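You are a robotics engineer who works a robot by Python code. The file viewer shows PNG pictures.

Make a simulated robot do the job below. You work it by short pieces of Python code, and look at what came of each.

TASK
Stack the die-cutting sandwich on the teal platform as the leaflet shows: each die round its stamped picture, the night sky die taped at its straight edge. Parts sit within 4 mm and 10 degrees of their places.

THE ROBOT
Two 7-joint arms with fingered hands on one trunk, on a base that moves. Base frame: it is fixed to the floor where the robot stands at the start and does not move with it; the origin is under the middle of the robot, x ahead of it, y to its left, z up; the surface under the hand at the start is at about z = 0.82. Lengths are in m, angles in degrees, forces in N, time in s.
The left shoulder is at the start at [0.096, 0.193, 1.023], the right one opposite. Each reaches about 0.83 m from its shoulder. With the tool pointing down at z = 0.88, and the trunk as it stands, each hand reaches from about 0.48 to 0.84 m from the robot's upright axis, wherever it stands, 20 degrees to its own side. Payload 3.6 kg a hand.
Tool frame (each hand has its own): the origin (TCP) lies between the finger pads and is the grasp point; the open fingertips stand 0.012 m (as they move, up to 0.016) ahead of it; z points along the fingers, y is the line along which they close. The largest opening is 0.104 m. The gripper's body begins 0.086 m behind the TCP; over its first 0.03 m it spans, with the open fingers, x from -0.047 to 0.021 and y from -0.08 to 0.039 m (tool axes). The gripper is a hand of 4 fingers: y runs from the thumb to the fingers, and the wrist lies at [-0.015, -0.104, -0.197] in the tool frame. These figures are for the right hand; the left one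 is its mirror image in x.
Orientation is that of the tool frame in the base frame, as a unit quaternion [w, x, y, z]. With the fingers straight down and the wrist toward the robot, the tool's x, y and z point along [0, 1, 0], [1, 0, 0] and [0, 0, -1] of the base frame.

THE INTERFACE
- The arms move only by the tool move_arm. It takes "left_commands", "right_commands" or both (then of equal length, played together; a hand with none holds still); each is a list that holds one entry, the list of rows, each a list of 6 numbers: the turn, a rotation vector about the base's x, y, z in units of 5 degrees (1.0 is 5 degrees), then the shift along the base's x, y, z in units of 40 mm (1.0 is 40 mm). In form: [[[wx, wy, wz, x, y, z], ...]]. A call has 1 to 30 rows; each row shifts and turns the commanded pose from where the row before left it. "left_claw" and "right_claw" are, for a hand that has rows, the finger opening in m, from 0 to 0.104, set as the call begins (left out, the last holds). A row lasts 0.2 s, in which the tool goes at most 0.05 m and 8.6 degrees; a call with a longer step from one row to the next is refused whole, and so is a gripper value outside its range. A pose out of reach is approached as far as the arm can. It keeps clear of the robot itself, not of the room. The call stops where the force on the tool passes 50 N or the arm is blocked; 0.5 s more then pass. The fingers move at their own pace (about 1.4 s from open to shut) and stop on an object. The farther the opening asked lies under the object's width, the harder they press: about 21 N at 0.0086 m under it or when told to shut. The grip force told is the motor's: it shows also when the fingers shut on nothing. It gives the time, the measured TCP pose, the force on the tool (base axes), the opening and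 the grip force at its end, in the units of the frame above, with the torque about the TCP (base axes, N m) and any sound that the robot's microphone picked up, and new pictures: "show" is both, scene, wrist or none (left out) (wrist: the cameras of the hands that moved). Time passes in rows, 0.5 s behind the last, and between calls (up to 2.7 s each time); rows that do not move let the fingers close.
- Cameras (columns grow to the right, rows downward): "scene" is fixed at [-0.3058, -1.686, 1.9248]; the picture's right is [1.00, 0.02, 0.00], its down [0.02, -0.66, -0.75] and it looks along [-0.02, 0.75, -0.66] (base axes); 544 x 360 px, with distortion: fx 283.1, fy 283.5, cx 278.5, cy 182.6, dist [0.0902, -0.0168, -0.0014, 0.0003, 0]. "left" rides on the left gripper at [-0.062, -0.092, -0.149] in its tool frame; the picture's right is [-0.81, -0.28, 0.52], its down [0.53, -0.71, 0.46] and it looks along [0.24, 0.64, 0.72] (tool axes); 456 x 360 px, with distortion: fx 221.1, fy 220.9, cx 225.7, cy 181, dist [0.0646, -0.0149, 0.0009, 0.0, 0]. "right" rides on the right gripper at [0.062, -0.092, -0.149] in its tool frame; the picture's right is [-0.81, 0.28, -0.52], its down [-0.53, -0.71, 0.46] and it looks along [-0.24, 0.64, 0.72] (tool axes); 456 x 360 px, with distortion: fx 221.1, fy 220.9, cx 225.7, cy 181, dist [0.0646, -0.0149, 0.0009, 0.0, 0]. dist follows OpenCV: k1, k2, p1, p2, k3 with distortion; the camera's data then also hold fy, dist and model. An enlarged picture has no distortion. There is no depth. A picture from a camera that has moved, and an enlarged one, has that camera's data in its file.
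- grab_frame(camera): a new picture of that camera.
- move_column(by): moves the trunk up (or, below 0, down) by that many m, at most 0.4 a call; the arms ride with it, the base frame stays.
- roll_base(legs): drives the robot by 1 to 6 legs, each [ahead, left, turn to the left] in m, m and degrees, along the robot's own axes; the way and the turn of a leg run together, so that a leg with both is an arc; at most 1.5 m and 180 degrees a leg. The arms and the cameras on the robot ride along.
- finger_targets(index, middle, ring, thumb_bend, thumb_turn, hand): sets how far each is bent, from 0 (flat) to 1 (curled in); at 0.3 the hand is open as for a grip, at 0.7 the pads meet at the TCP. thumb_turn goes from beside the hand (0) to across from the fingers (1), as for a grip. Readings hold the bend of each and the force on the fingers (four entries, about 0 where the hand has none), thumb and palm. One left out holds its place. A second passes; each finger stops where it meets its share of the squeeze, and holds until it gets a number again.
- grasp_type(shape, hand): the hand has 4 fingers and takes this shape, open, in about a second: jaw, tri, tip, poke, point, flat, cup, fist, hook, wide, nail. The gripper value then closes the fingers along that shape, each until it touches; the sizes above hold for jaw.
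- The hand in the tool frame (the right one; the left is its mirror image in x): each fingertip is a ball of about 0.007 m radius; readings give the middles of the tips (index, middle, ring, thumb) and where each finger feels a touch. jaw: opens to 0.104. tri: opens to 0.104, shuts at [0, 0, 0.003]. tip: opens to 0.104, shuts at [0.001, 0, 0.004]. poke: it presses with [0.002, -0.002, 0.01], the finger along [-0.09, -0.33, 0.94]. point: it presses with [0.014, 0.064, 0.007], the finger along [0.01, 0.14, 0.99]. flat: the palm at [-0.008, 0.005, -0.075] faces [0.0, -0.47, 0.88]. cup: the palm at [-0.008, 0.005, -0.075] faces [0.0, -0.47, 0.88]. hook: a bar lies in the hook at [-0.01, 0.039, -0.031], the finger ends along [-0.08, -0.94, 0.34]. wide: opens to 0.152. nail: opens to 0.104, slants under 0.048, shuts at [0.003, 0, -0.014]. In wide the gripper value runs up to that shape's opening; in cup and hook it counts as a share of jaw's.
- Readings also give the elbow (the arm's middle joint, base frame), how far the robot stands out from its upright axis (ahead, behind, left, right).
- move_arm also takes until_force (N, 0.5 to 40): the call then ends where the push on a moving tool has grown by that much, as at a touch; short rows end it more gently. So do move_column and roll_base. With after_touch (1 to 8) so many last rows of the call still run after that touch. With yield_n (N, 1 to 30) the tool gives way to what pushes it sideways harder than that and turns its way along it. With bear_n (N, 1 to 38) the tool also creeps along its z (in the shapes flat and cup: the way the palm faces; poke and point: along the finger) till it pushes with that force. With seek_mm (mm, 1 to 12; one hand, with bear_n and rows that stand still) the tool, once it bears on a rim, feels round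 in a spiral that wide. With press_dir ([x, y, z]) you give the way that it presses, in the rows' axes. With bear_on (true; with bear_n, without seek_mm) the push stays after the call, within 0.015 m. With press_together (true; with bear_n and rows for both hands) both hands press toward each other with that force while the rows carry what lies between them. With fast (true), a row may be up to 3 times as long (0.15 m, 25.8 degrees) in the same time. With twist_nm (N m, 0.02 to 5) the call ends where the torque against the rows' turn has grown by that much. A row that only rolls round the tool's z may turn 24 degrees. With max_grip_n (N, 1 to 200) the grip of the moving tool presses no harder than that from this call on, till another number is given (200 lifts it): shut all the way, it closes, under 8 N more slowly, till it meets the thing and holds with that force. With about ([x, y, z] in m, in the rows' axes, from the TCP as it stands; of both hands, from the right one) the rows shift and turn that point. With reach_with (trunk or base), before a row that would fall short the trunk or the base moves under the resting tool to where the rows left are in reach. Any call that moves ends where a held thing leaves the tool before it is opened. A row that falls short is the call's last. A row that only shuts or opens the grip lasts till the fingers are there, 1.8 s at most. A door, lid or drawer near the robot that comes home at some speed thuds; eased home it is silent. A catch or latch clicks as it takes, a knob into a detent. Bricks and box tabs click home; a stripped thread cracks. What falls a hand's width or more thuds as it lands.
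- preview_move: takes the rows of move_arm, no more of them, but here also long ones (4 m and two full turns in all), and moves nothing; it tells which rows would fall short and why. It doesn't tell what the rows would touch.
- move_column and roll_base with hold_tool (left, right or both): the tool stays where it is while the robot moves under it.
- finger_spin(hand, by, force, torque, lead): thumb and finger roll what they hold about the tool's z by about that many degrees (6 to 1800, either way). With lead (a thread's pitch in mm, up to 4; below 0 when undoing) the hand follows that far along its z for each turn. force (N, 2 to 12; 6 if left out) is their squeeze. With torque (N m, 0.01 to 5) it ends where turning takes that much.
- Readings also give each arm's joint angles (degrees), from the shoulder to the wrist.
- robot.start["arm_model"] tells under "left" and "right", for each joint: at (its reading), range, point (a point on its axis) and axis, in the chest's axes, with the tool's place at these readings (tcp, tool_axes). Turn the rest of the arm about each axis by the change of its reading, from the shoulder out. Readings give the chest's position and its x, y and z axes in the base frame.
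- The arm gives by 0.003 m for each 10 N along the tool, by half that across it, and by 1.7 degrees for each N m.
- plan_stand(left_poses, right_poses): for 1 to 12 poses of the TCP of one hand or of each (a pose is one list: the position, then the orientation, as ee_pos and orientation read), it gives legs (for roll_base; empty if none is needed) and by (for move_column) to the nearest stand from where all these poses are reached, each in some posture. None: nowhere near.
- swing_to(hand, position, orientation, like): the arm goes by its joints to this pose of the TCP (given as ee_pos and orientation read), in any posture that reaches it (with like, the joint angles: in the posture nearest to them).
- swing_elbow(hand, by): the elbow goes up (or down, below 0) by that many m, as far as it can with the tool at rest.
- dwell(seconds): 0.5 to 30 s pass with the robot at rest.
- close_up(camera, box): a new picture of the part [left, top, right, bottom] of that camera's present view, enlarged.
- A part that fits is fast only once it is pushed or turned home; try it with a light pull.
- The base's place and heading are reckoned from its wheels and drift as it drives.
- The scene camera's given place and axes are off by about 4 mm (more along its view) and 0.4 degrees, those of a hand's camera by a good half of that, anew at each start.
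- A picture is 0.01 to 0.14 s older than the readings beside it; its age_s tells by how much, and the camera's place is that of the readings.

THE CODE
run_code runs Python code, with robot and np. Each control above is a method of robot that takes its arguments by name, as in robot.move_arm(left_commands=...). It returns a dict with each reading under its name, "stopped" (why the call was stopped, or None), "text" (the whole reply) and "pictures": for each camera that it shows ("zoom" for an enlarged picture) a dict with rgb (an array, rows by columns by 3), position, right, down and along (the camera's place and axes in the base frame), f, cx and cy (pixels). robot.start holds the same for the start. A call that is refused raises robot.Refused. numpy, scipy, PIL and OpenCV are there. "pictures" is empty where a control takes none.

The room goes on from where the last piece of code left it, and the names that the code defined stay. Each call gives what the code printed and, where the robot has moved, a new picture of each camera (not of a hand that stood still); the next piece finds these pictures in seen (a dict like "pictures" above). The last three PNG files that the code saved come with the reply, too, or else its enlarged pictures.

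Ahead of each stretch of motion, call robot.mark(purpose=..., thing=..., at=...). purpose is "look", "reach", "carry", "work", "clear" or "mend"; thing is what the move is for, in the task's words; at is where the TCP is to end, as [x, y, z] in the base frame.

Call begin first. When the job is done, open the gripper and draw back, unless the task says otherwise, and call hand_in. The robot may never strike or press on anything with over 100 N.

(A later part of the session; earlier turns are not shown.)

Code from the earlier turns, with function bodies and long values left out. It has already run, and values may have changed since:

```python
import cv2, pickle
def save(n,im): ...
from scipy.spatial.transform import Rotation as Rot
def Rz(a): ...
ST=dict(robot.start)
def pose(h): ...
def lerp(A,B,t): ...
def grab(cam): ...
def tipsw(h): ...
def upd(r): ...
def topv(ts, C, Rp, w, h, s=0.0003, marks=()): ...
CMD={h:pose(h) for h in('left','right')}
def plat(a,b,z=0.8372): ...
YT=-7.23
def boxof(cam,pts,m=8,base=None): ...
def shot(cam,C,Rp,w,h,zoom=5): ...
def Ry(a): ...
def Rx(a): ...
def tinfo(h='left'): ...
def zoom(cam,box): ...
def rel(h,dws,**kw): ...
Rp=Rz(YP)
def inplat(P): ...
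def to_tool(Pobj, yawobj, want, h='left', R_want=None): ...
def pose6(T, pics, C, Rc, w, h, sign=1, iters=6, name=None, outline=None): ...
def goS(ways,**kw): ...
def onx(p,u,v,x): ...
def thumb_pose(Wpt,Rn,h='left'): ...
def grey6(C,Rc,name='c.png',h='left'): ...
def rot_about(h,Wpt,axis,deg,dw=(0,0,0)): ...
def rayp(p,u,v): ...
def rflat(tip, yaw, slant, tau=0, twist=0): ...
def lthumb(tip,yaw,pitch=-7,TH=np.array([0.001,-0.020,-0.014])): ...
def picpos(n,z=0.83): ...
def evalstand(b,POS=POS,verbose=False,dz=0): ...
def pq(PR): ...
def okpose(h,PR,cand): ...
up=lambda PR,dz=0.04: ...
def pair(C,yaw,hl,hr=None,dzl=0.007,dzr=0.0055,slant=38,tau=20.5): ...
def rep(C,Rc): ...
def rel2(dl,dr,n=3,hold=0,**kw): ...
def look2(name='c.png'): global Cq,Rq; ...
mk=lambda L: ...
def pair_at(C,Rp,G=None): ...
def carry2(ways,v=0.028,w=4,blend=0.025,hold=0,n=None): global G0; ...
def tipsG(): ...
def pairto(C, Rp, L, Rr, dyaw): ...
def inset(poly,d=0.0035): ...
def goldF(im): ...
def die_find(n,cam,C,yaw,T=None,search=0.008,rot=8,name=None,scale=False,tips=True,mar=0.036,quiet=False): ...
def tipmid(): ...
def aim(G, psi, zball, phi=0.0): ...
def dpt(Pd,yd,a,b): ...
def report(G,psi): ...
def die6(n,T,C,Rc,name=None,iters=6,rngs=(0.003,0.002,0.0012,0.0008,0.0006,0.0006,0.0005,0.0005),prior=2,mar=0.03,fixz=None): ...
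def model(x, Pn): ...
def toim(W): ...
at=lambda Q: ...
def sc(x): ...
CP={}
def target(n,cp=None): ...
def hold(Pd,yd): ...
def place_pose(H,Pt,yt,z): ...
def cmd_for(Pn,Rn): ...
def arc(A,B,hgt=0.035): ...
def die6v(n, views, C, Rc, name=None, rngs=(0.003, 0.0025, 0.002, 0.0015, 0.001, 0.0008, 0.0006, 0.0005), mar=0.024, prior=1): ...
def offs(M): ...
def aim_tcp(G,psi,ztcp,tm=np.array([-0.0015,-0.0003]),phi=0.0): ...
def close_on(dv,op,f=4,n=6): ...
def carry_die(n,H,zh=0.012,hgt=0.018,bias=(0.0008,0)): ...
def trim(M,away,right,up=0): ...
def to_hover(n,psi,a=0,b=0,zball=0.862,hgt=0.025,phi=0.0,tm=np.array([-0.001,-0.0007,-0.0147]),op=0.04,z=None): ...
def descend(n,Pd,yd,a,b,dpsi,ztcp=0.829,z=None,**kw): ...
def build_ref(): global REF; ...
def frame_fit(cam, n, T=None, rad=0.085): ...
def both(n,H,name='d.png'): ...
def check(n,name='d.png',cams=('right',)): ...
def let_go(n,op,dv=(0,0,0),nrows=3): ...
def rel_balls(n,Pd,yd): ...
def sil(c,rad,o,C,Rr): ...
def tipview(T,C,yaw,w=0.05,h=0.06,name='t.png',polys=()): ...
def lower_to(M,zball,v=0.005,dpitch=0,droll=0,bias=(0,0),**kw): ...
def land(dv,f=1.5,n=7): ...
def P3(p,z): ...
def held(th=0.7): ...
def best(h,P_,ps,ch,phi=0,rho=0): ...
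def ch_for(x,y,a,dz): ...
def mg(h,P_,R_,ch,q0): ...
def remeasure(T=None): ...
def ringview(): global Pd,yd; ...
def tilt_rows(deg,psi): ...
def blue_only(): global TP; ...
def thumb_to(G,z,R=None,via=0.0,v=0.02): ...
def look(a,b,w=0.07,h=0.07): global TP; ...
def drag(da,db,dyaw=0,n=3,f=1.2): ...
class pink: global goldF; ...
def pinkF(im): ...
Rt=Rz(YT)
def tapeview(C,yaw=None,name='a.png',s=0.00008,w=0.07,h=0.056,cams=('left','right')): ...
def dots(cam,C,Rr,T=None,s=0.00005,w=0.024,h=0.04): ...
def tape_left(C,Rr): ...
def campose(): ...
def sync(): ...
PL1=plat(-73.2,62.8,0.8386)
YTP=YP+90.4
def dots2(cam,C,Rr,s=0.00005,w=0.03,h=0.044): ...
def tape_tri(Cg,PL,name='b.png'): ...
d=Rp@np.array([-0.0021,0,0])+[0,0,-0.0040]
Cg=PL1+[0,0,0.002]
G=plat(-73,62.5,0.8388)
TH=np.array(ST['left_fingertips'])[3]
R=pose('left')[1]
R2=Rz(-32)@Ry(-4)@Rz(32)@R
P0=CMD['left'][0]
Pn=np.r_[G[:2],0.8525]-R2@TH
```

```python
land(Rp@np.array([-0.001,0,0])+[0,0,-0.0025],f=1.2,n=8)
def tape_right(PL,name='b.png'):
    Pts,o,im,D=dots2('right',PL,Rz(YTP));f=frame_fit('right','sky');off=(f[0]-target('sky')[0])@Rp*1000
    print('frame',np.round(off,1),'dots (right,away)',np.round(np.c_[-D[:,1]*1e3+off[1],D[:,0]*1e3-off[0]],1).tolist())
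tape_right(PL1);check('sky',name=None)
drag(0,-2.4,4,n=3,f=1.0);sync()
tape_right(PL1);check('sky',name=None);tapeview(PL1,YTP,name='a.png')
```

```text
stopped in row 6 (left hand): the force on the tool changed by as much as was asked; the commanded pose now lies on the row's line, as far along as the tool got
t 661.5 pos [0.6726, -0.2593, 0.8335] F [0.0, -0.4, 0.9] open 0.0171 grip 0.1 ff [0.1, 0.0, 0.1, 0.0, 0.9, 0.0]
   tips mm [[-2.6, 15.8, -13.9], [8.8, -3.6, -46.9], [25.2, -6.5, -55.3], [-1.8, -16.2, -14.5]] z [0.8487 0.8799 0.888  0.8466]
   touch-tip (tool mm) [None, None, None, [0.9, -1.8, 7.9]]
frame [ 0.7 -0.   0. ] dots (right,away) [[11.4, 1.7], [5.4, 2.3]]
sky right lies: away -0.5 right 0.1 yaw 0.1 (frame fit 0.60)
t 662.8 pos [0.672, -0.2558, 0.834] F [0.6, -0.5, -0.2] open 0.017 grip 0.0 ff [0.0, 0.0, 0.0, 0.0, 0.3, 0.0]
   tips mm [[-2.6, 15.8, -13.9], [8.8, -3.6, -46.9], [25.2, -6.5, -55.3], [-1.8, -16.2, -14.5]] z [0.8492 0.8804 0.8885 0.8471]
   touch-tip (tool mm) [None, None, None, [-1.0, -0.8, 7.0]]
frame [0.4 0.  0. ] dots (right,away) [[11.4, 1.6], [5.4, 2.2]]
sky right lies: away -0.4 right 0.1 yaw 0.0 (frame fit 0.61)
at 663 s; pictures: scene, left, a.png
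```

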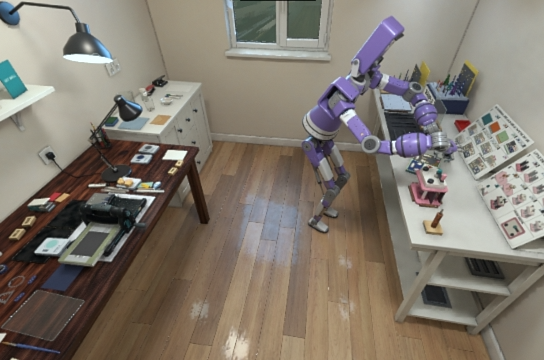

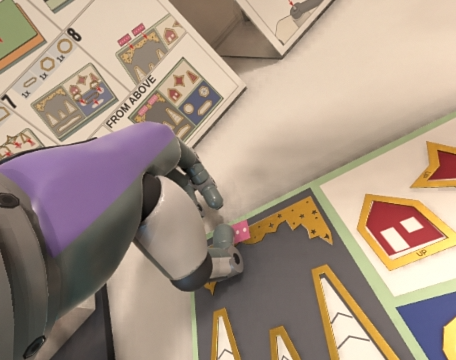

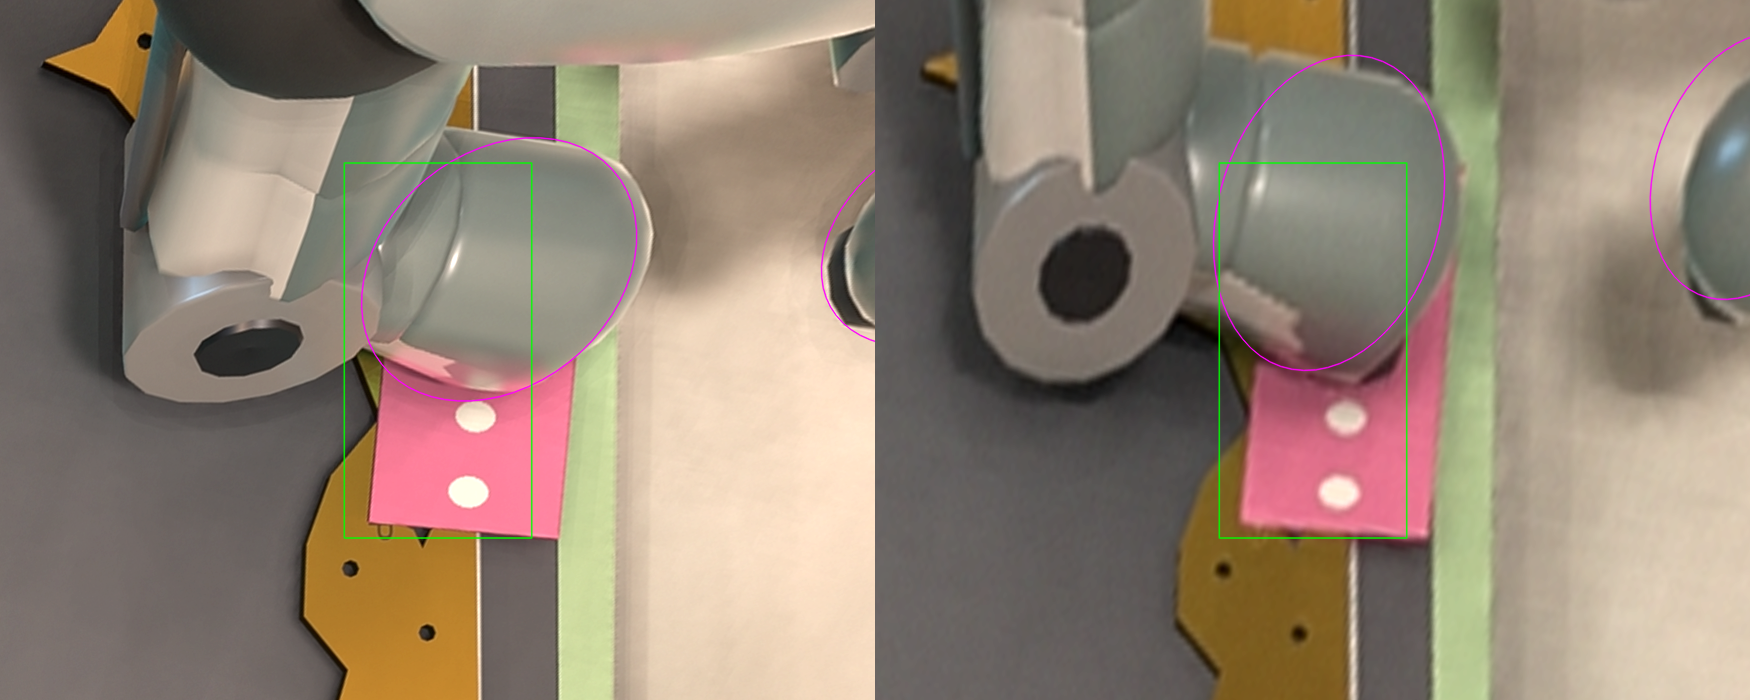

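```python
drag(0,-2.0,0,n=3,f=2.0);sync()
tape_right(PL1);check('sky',name=None);tapeview(PL1,YTP,name='a.png')
```

```text
t 664.2 pos [0.67, -0.2548, 0.834] F [0.9, -1.1, 3.7] open 0.0178 grip 0.0 ff [0.0, 0.1, 0.0, 0.1, 2.6, 0.1]
   tips mm [[-2.6, 15.8, -13.9], [8.8, -3.6, -46.9], [25.2, -6.5, -55.3], [-3.2, -15.5, -15.1]] z [0.8492 0.8804 0.8885 0.8478]
   touch-tip (tool mm) [None, None, None, [2.8, -2.4, 7.5]]
frame [0.2 0.  0. ] dots (right,away) [[11.5, 1.7], [5.5, 2.2]]
sky right lies: away -0.5 right 0.1 yaw 0.0 (frame fit 0.61)
at 664 s; pictures: scene, a.png
```

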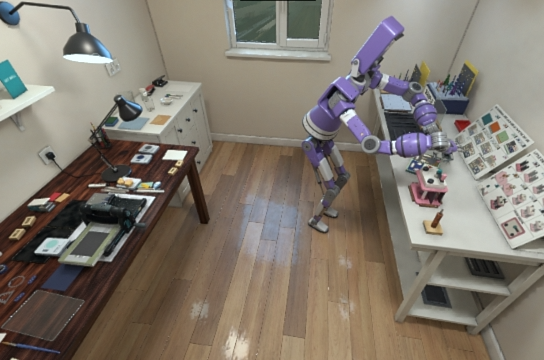

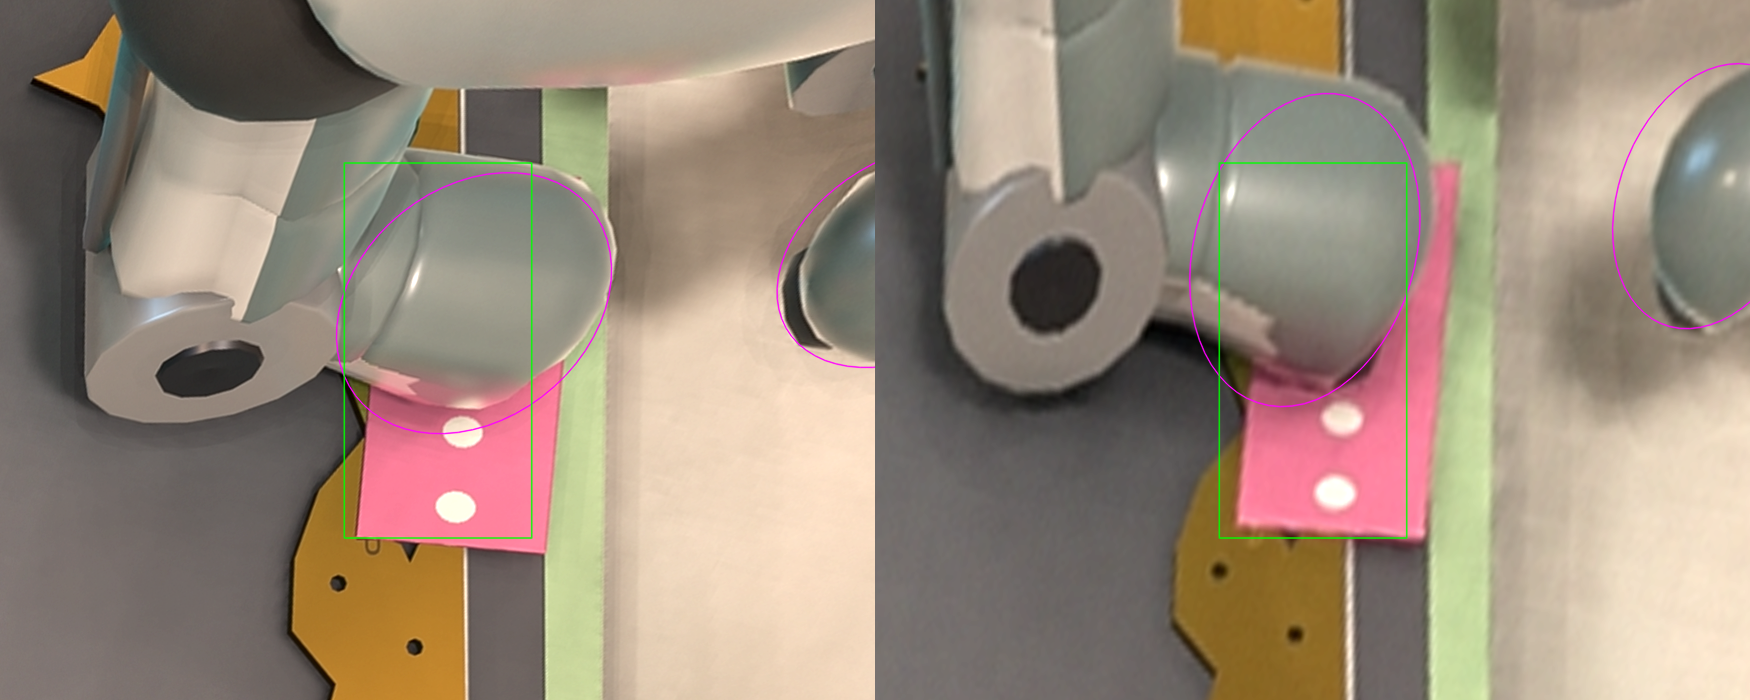

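```python
z1=zoom('left',[95,5,180,75]);z2=zoom('left',[110,65,230,150])
save('a.png',np.hstack([cv2.resize(z['rgb'],None,fx=2,fy=2,interpolation=cv2.INTER_CUBIC) for z in(z1,z2)]))
bx=boxof('right',[PL1+Rp@[a,b,c] for a in(-.02,.02) for b in (-.025,.025) for c in (-0.002,0.005)],2);z=zoom('right',bx);save('b.png',cv2.resize(z['rgb'],None,fx=2,fy=2,interpolation=cv2.INTER_CUBIC))
```

```text
at 664 s; pictures: a.png, b.png
```

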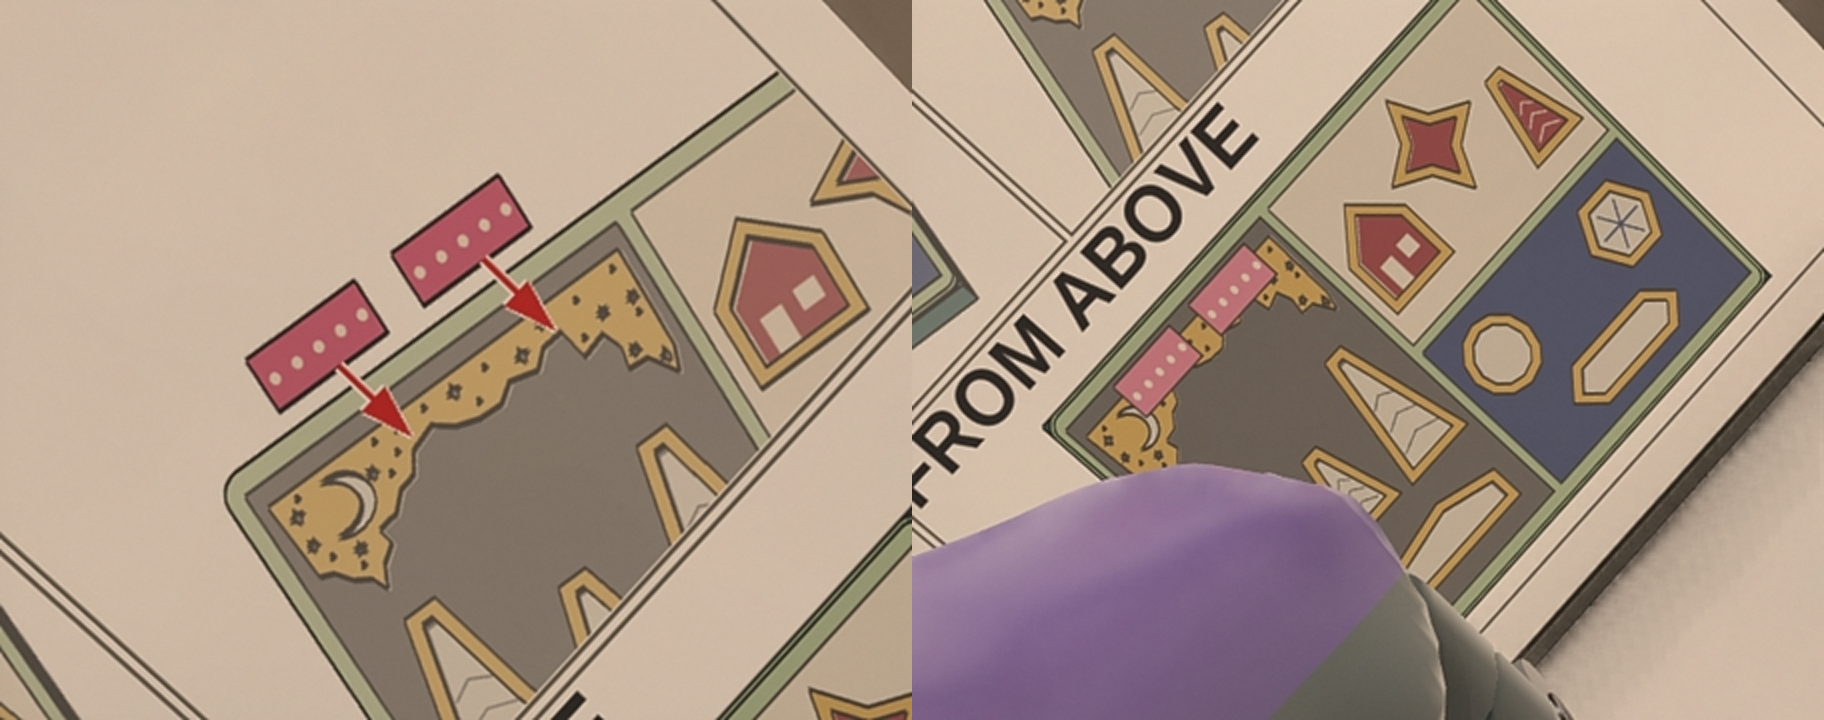

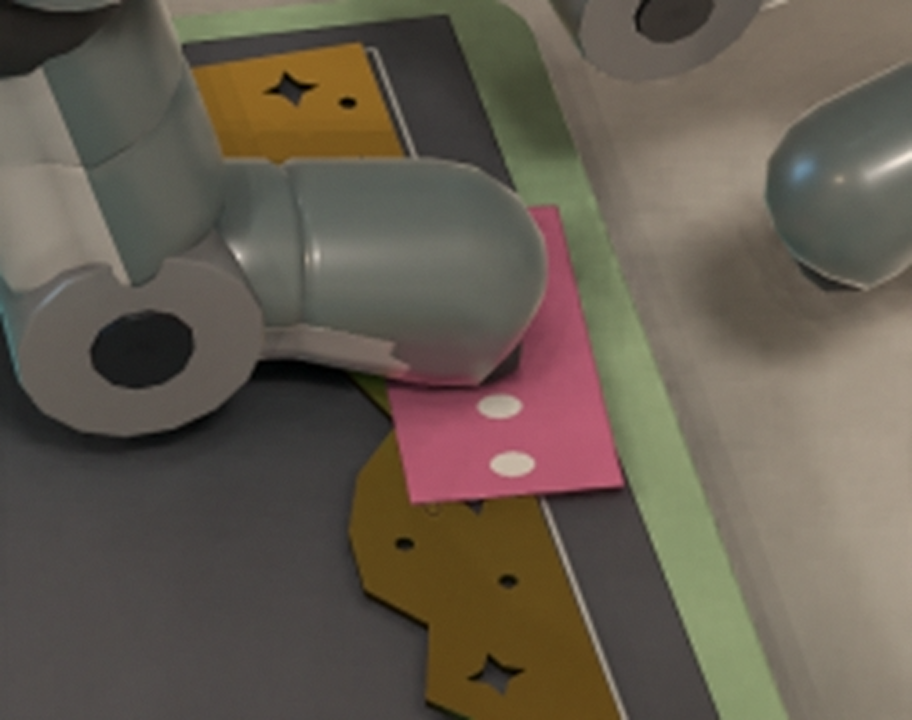

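```python
robot.mark(purpose='work',thing='tape',at=[0.67,-0.2548,0.833])
r=rel('left',[[0,0,0]]*5,bear_n=6);tinfo();CMD['left']=(pose('left')[0],CMD['left'][1])
robot.mark(purpose='clear',thing='tape',at=[0.67,-0.2548,0.85])
r=rel('left',[[0,0,0.004],[0,0,0.006],[0,0,0.008]]);sync();tinfo()
tape_right(PL1);check('sky',name=None)
TP=shot('right',plat(-56,55,0.8386),Rp,0.12,0.06,zoom=6);im=topv(TP,plat(-56,55,0.8386),Rp,0.12,0.06,0.0001);save('a.png',np.uint8(np.clip(im*1.4,0,255)))
bx=boxof('right',[PL1+Rp@[a,b,c] for a in(-.02,.02) for b in (-.025,.025) for c in (-0.002,0.005)],2);z=zoom('right',bx);save('b.png',cv2.resize(z['rgb'],None,fx=2,fy=2,interpolation=cv2.INTER_CUBIC))
```

```text
t 665.4 pos [0.6701, -0.255, 0.8343] F [-0.9, 0.6, 6.1] open 0.0175 grip 0.0 ff [0.0, 0.1, 0.1, 0.0, 6.1, 0.0]
   tips mm [[-2.6, 15.8, -13.9], [8.8, -3.6, -46.9], [25.2, -6.5, -55.3], [-2.3, -16.7, -14.8]] z [0.8495 0.8807 0.8888 0.8477]
   touch-tip (tool mm) [None, None, None, [1.6, -1.2, 6.4]]
t 666.4 pos [0.6678, -0.2545, 0.8498] F [0.3, 0.1, 0.0] open 0.0175 grip 0.0 ff [0.0, 0.1, 0.0, 0.1, 0.0, 0.0]
   tips mm [[-2.6, 15.8, -13.9], [8.8, -3.6, -46.9], [25.2, -6.5, -55.3], [-3.0, -17.6, -15.3]] z [0.865  0.8962 0.9043 0.8636]
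   touch-tip (tool mm) [None, None, None, None]
frame [-0.5 -0.   0. ] dots (right,away) [[11.4, 1.7], [5.4, 2.2], [-0.6, 2.8], [-6.6, 3.4]]
sky right lies: away -0.6 right 0.1 yaw 0.4 (frame fit 0.56)
at 666 s; pictures: scene, left, a.png, b.png
```

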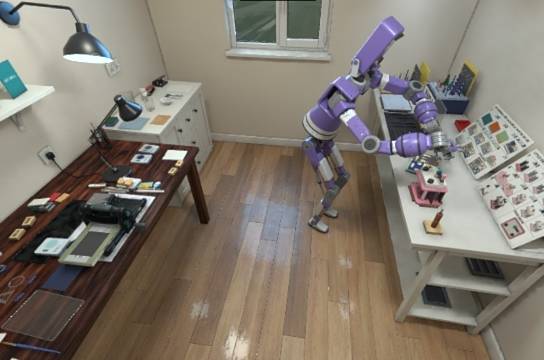

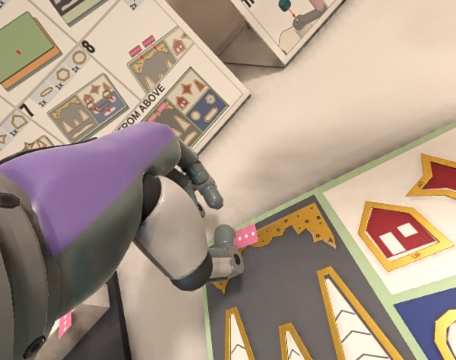

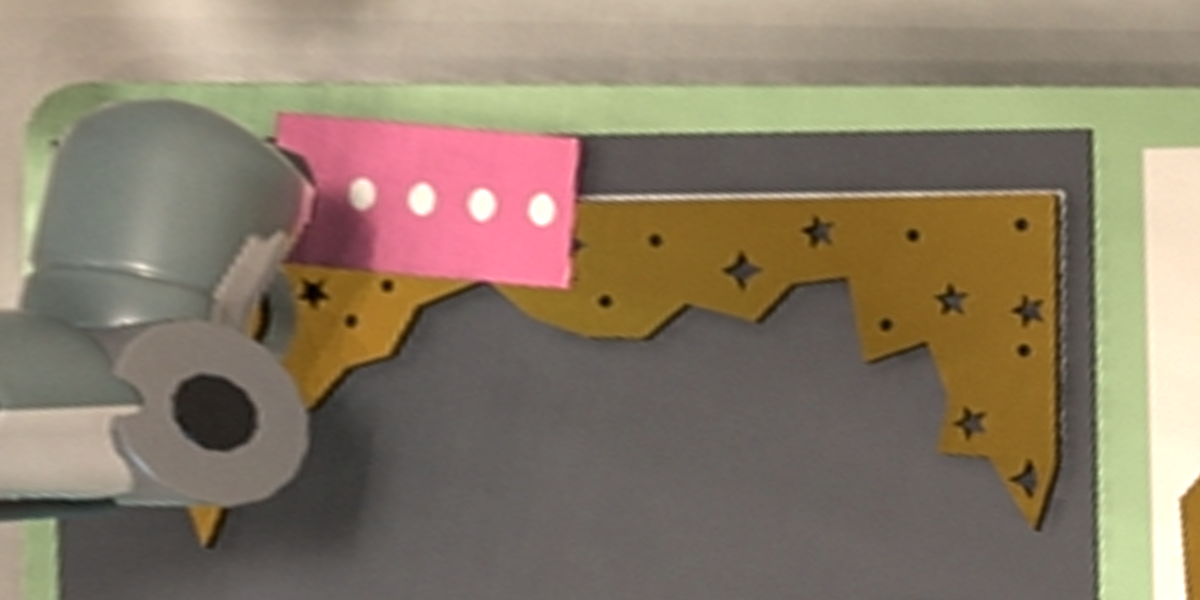

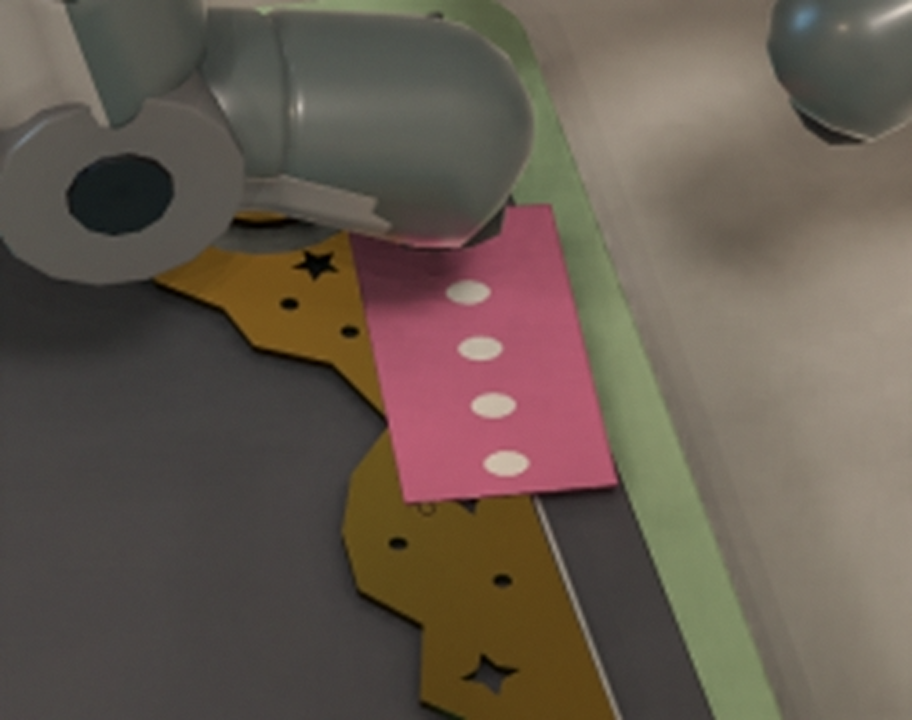

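```python
g=grab('left');g['cam']='left'
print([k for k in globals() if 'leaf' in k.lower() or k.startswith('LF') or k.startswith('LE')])
z=zoom('left',[135,70,235,149]);save('a.png',cv2.resize(z['rgb'],None,fx=3,fy=3,interpolation=cv2.INTER_CUBIC));ZL=z
g=grab('right');save('r.png',cv2.resize(g['rgb'],None,fx=2,fy=2))
```

```text
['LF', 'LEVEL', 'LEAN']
at 666 s; pictures: a.png, r.png
```

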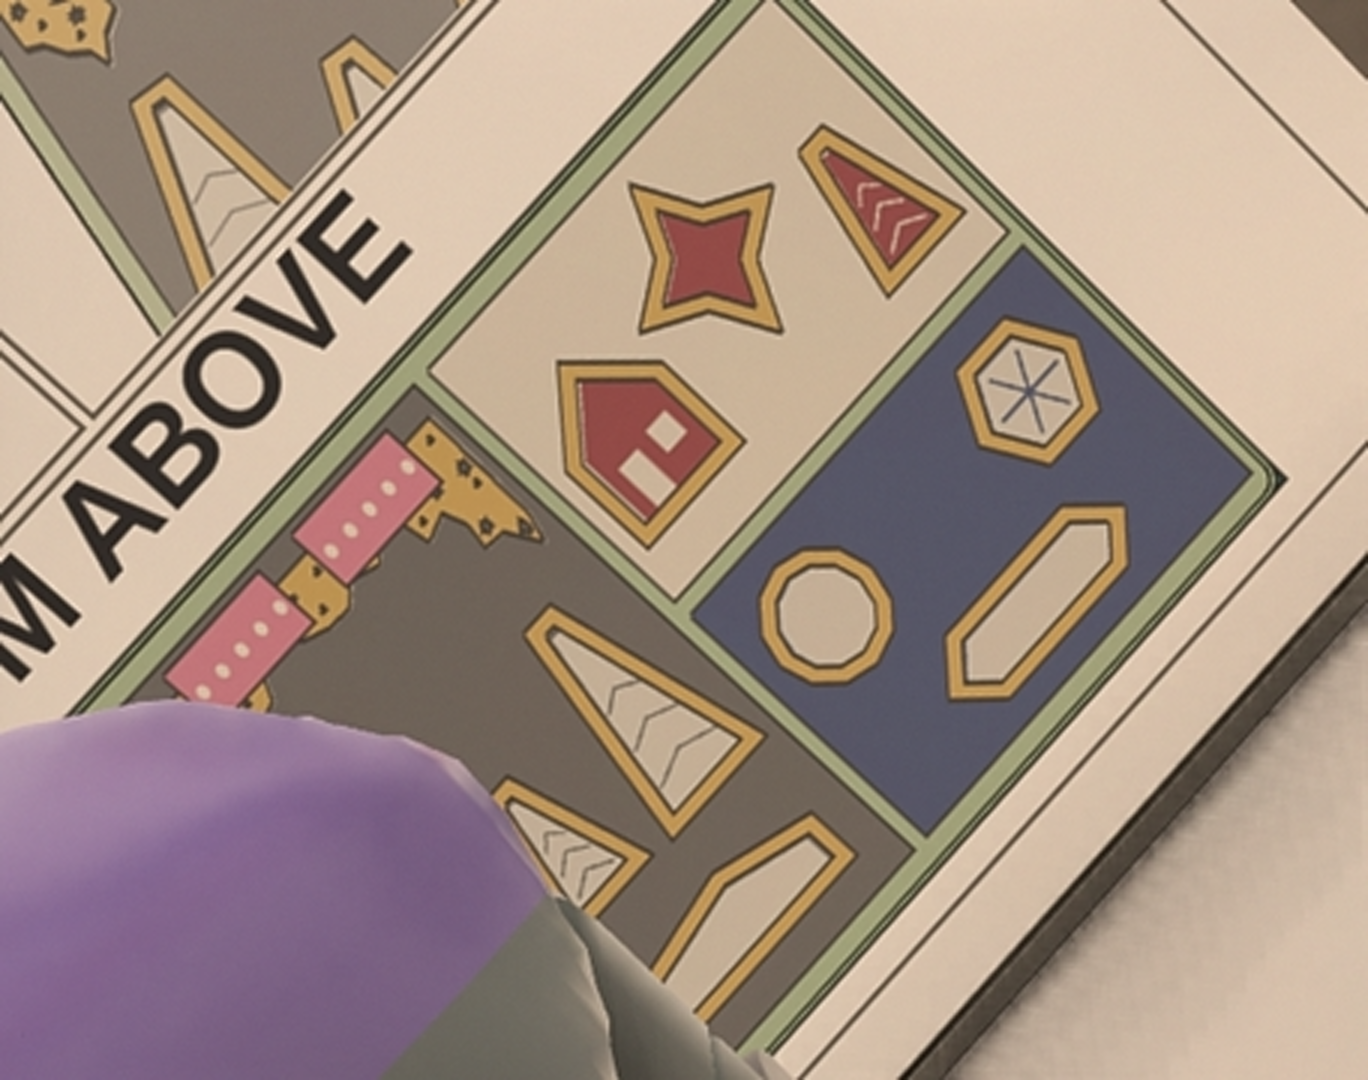

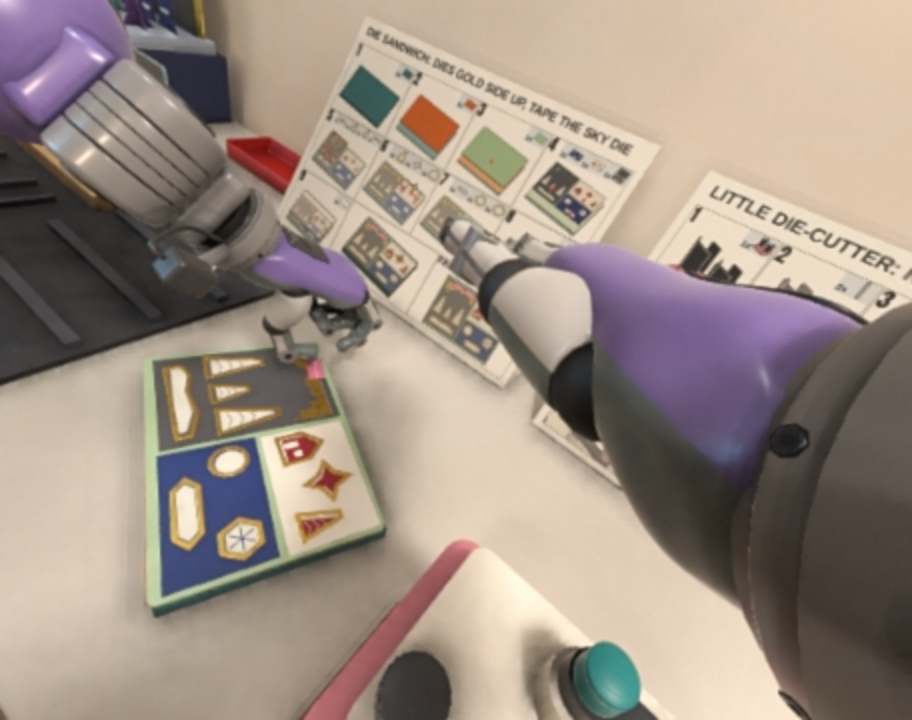

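```python
src=np.float32([[414,384],[916,850],[427,372],[676,602],[1007,231],[1023,244],[1250,470],[926,837],[690,617]])
dst=np.float32([[-4,70],[-4,-70],[0,70],[0,2],[108,2],[108,-2],[108,-70],[0,-70],[0,-2]])
Hh,_=cv2.findHomography(src,dst);print(np.round(cv2.perspectiveTransform(src[None],Hh)[0]-dst,2).tolist())
pts=np.float32([[203,691],[222,670],[242,649],[262,628],[281,607],[331,550],[350,529],[370,509],[389,488],[408,467],[427,416]])
print(np.round(cv2.perspectiveTransform(pts[None],Hh)[0],1).tolist())
S=np.array([[10,0,1150],[0,-10,800],[0,0,1.]]);im=cv2.warpPerspective(cv2.resize(ZL['rgb'],None,fx=3,fy=3,interpolation=cv2.INTER_CUBIC),S@Hh,(1300,500))
for b in (70,64,61): cv2.line(im,(0,800-10*b),(1300,800-10*b),(0,255,0),1)
for a in (-70,-30,-4): cv2.line(im,(1150+10*a,0),(1150+10*a,500),(0,255,0),1)
save('a.png',im)
```

```text
[[0.1899999976158142, 0.20000000298023224], [0.1899999976158142, -0.07999999821186066], [-0.11999999731779099, -0.10999999940395355], [0.14000000059604645, 0.009999999776482582], [-0.27000001072883606, 0.12999999523162842], [0.18000000715255737, -0.14000000059604645], [0.10999999940395355, 0.019999999552965164], [-0.23999999463558197, 0.1599999964237213], [-0.17000000178813934, -0.18000000715255737]]
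[[-80.5, 60.400001525878906], [-74.69999694824219, 60.400001525878906], [-68.69999694824219, 60.29999923706055], [-62.70000076293945, 60.099998474121094], [-56.79999923706055, 60.099998474121094], [-41.0, 60.400001525878906], [-35.099998474121094, 60.400001525878906], [-29.299999237060547, 60.099998474121094], [-23.299999237060547, 60.099998474121094], [-17.399999618530273, 60.099998474121094], [-6.900000095367432, 64.0999984741211]]
at 666 s; pictures: a.png
```

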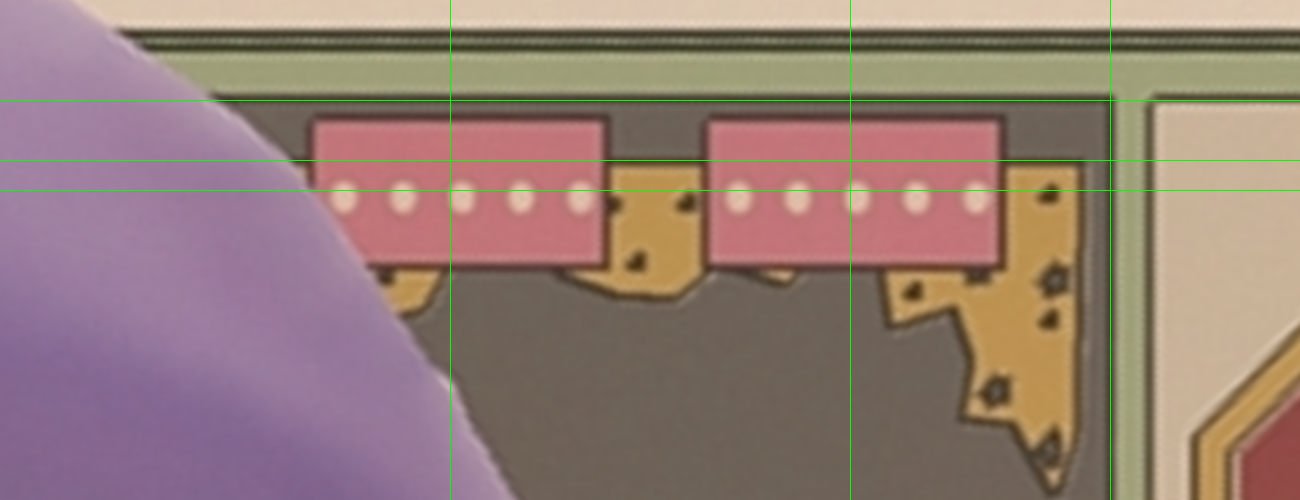

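```python
z=zoom('left',[135,92,135+76,152]);ZL2=z
def pmap(za,zb):
    K=lambda p:np.array([[p['f'],0,p['cx']],[0,p.get('fy',p['f']),p['cy']],[0,0,1.]]);Rm=lambda p:np.stack([p['right'],p['down'],p['along']],1)
    return K(za)@Rm(za).T@Rm(zb)@np.linalg.inv(K(zb))
U=np.array([[3,0,1],[0,3,1],[0,0,1.]])
S=np.array([[14,0,14*112],[0,-14,14*78],[0,0,1.]])
acc=0
for k in range(4):
    z=zoom('left',[135,92,135+76,152]);acc=acc+cv2.warpPerspective(z['rgb'].astype(np.float32),S@Hh@U@pmap(ZL,z),(1600,620),flags=cv2.INTER_CUBIC)
LFI=acc/4
T=remeasure()
Cc,yc=CP['grey'];s=0.001/14;Cv=Cc+Rz(yc)@[0.078-620*s/2,-(-0.056+1600*s/2),0];Cv[2]=0.8389
acc=0
for k in range(4):
    TP=shot('right',Cv,Rz(yc),1600*s,620*s,zoom=6);acc=acc+topv(TP,Cv,Rz(yc),1600*s,620*s,s).astype(np.float32)
REI=acc/4
save('a.png',np.uint8(np.clip(np.vstack([LFI*1.2,REI*1.5]),0,255)))
```

```text
grey [-58.6   1.9] 0.65 0.83
white [52.3 37.7] 1.31 1.0
blue [ 51.4 -35. ] 0.13 1.0
at 666 s; pictures: a.png
```

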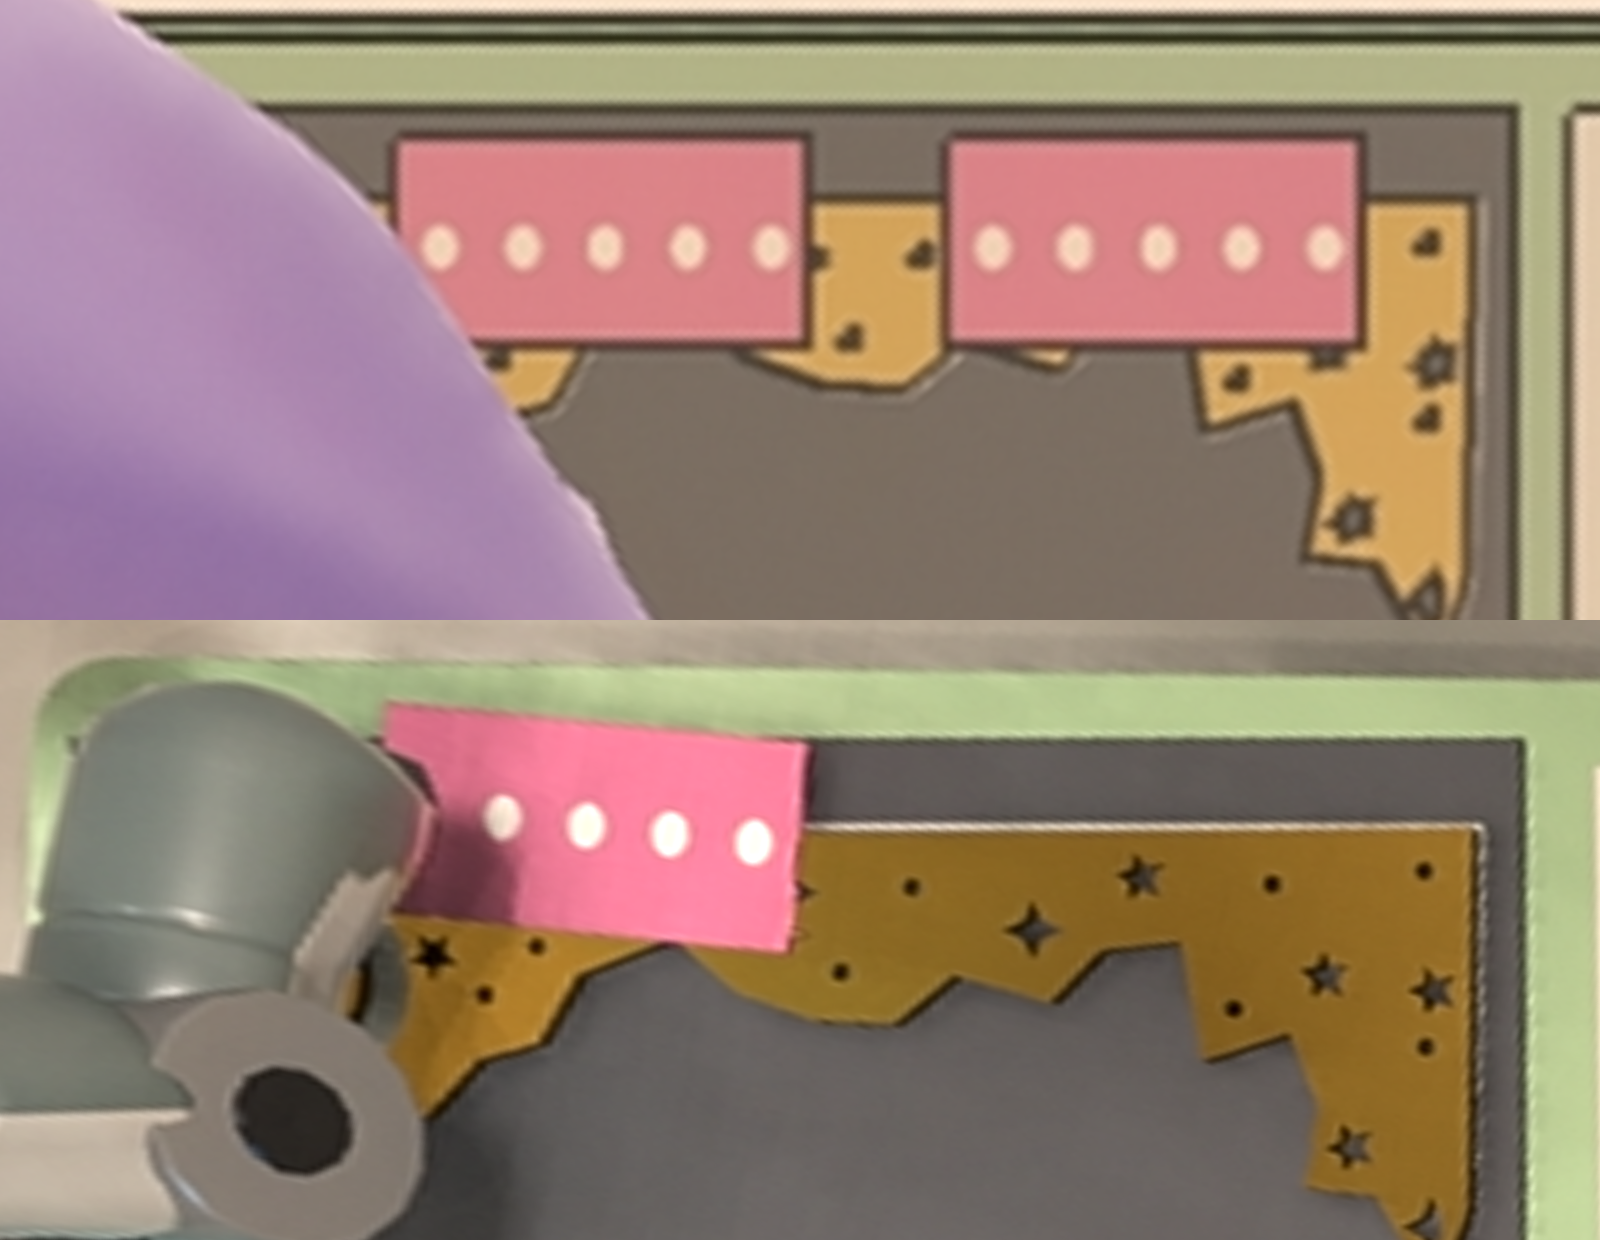

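```python
C2=np.array([0.7495,-0.0976,0.8598]);G2=C2-Rt[:,0]*0.0095
robot.mark(purpose='reach',thing='tape',at=[float(G2[0]),float(G2[1]),0.852])
sync();CMD['left']=pose('left')
B=aim_tcp(G2,YT-90,0.8605,phi=-1.2);A=CMD['left']
a=lerp(A,B,0.2);b=lerp(A,B,0.92)
r=goS([(np.r_[a[0][:2],0.880],a[1]),(np.r_[b[0][:2],0.882],b[1]),(B[0]+[0,0,0.008],B[1]),B],blend=0.012,v=0.022,w=7,hold=1,left_claw=0.024)
sync();tinfo();Ct,q=tape_left(C2,Rt);tapeview(Ct)
```

```text
left rows 13 err mm [ 1.9 -1.5 -0.4] deg [-0.07 -0.07  0.01]
t 669.4 pos [0.7428, -0.099, 0.8605] F [0.0, 0.2, 1.1] open 0.0232 grip 0.1 ff [0.0, 0.0, 0.0, 0.1, 0.1, 0.0]
   tips mm [[-2.7, 19.1, -13.1], [8.8, -3.6, -46.9], [25.2, -6.5, -55.3], [-3.6, -19.6, -15.6]] z [0.874  0.9073 0.9157 0.8756]
   touch-tip (tool mm) [None, None, None, None]
n 2 spacing 6.003 centre [ 0.7494 -0.0986  0.8599] dyaw 0.2
index right 20.0 away -9.2 up 14.2; thumb right -18.7 away -10.2 up 15.8
at 669 s; pictures: scene, left, a.png
```

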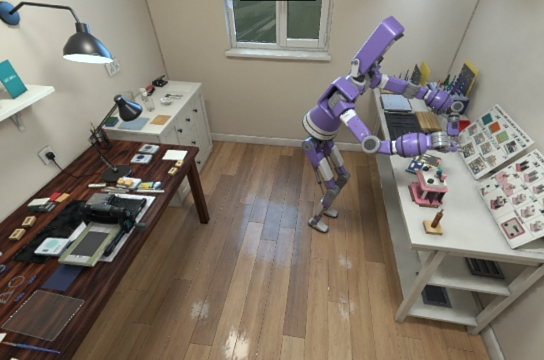

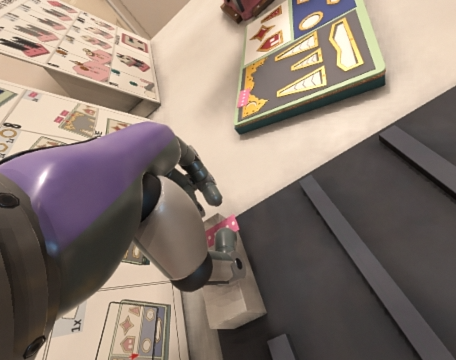

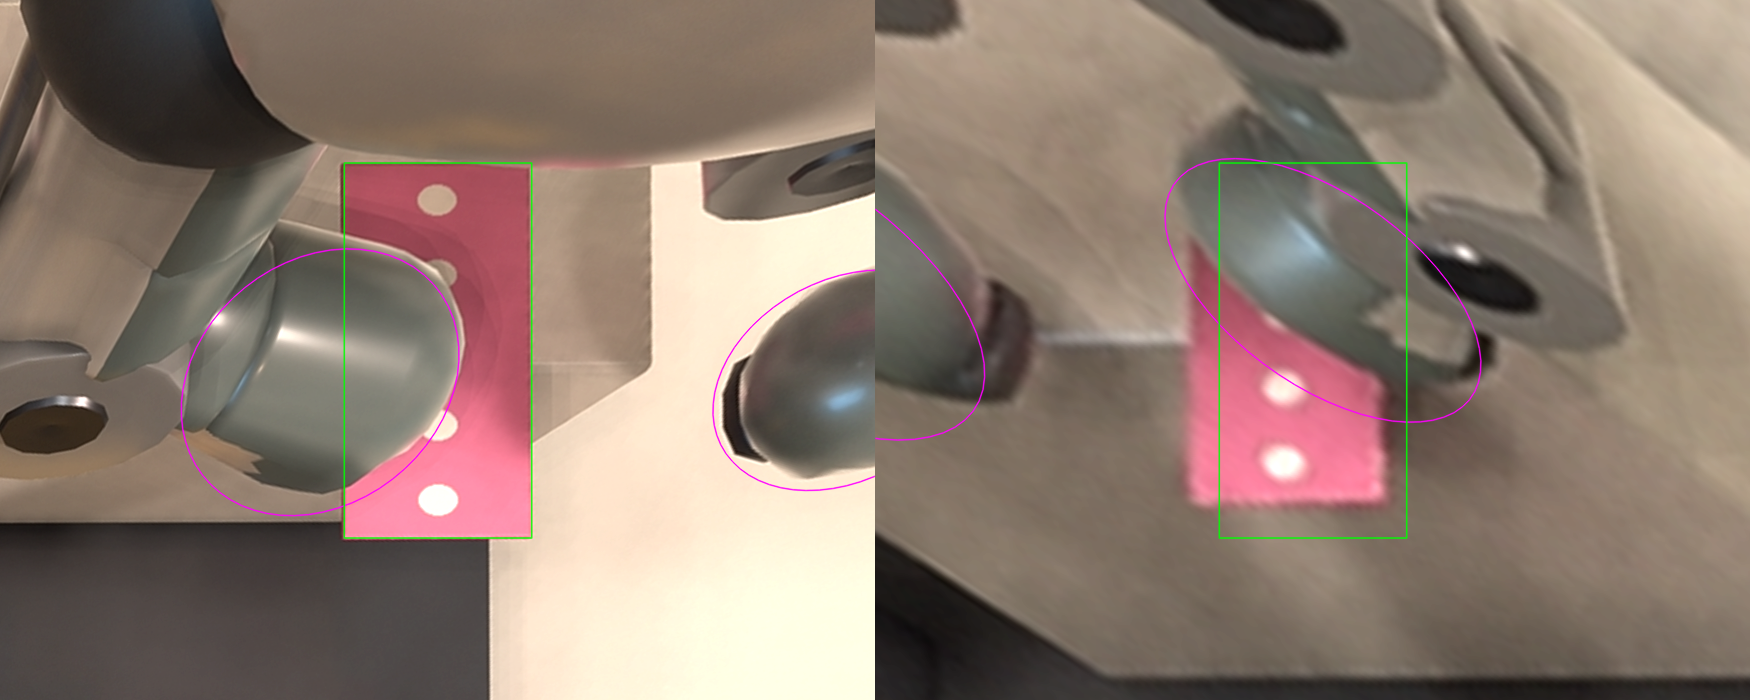

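```python
dv=Rt@np.array([-0.0011,0.0014,0])
rv=Rot.from_matrix(Rz(YT-90)@Ry(-1.2)@Rz(90-YT)).as_rotvec(degrees=True)
rows=[list(rv/5)+list((dv+[0,0,-0.003])/0.04)]+[[0,0,0,0,0,-0.0018/0.04]]*3+[[0.]*6]
r=upd(robot.move_arm(left_commands=[rows],until_force=2.0,left_claw=0.0195));print(r['stopped']);sync();CMD['left']=pose('left');tinfo()
Ct,q=tape_left(Ct,Rt);tapeview(Ct)
```

```text
None
t 670.7 pos [0.7407, -0.098, 0.8515] F [0.8, 0.0, -0.5] open 0.0204 grip 0.0 ff [0.0, 0.1, 0.0, 0.0, 0.0, 0.1]
   tips mm [[-3.2, 16.5, -14.1], [8.8, -3.6, -46.9], [25.2, -6.5, -55.3], [-4.0, -18.0, -13.9]] z [0.8663 0.8982 0.9064 0.8646]
   touch-tip (tool mm) [None, None, None, None]
n 4 spacing 6.017 centre [ 0.7483 -0.0993  0.8602] dyaw 0.3
index right 15.5 away -10.9 up 6.1; thumb right -18.9 away -11.7 up 4.4
at 671 s; pictures: scene, left, a.png
```

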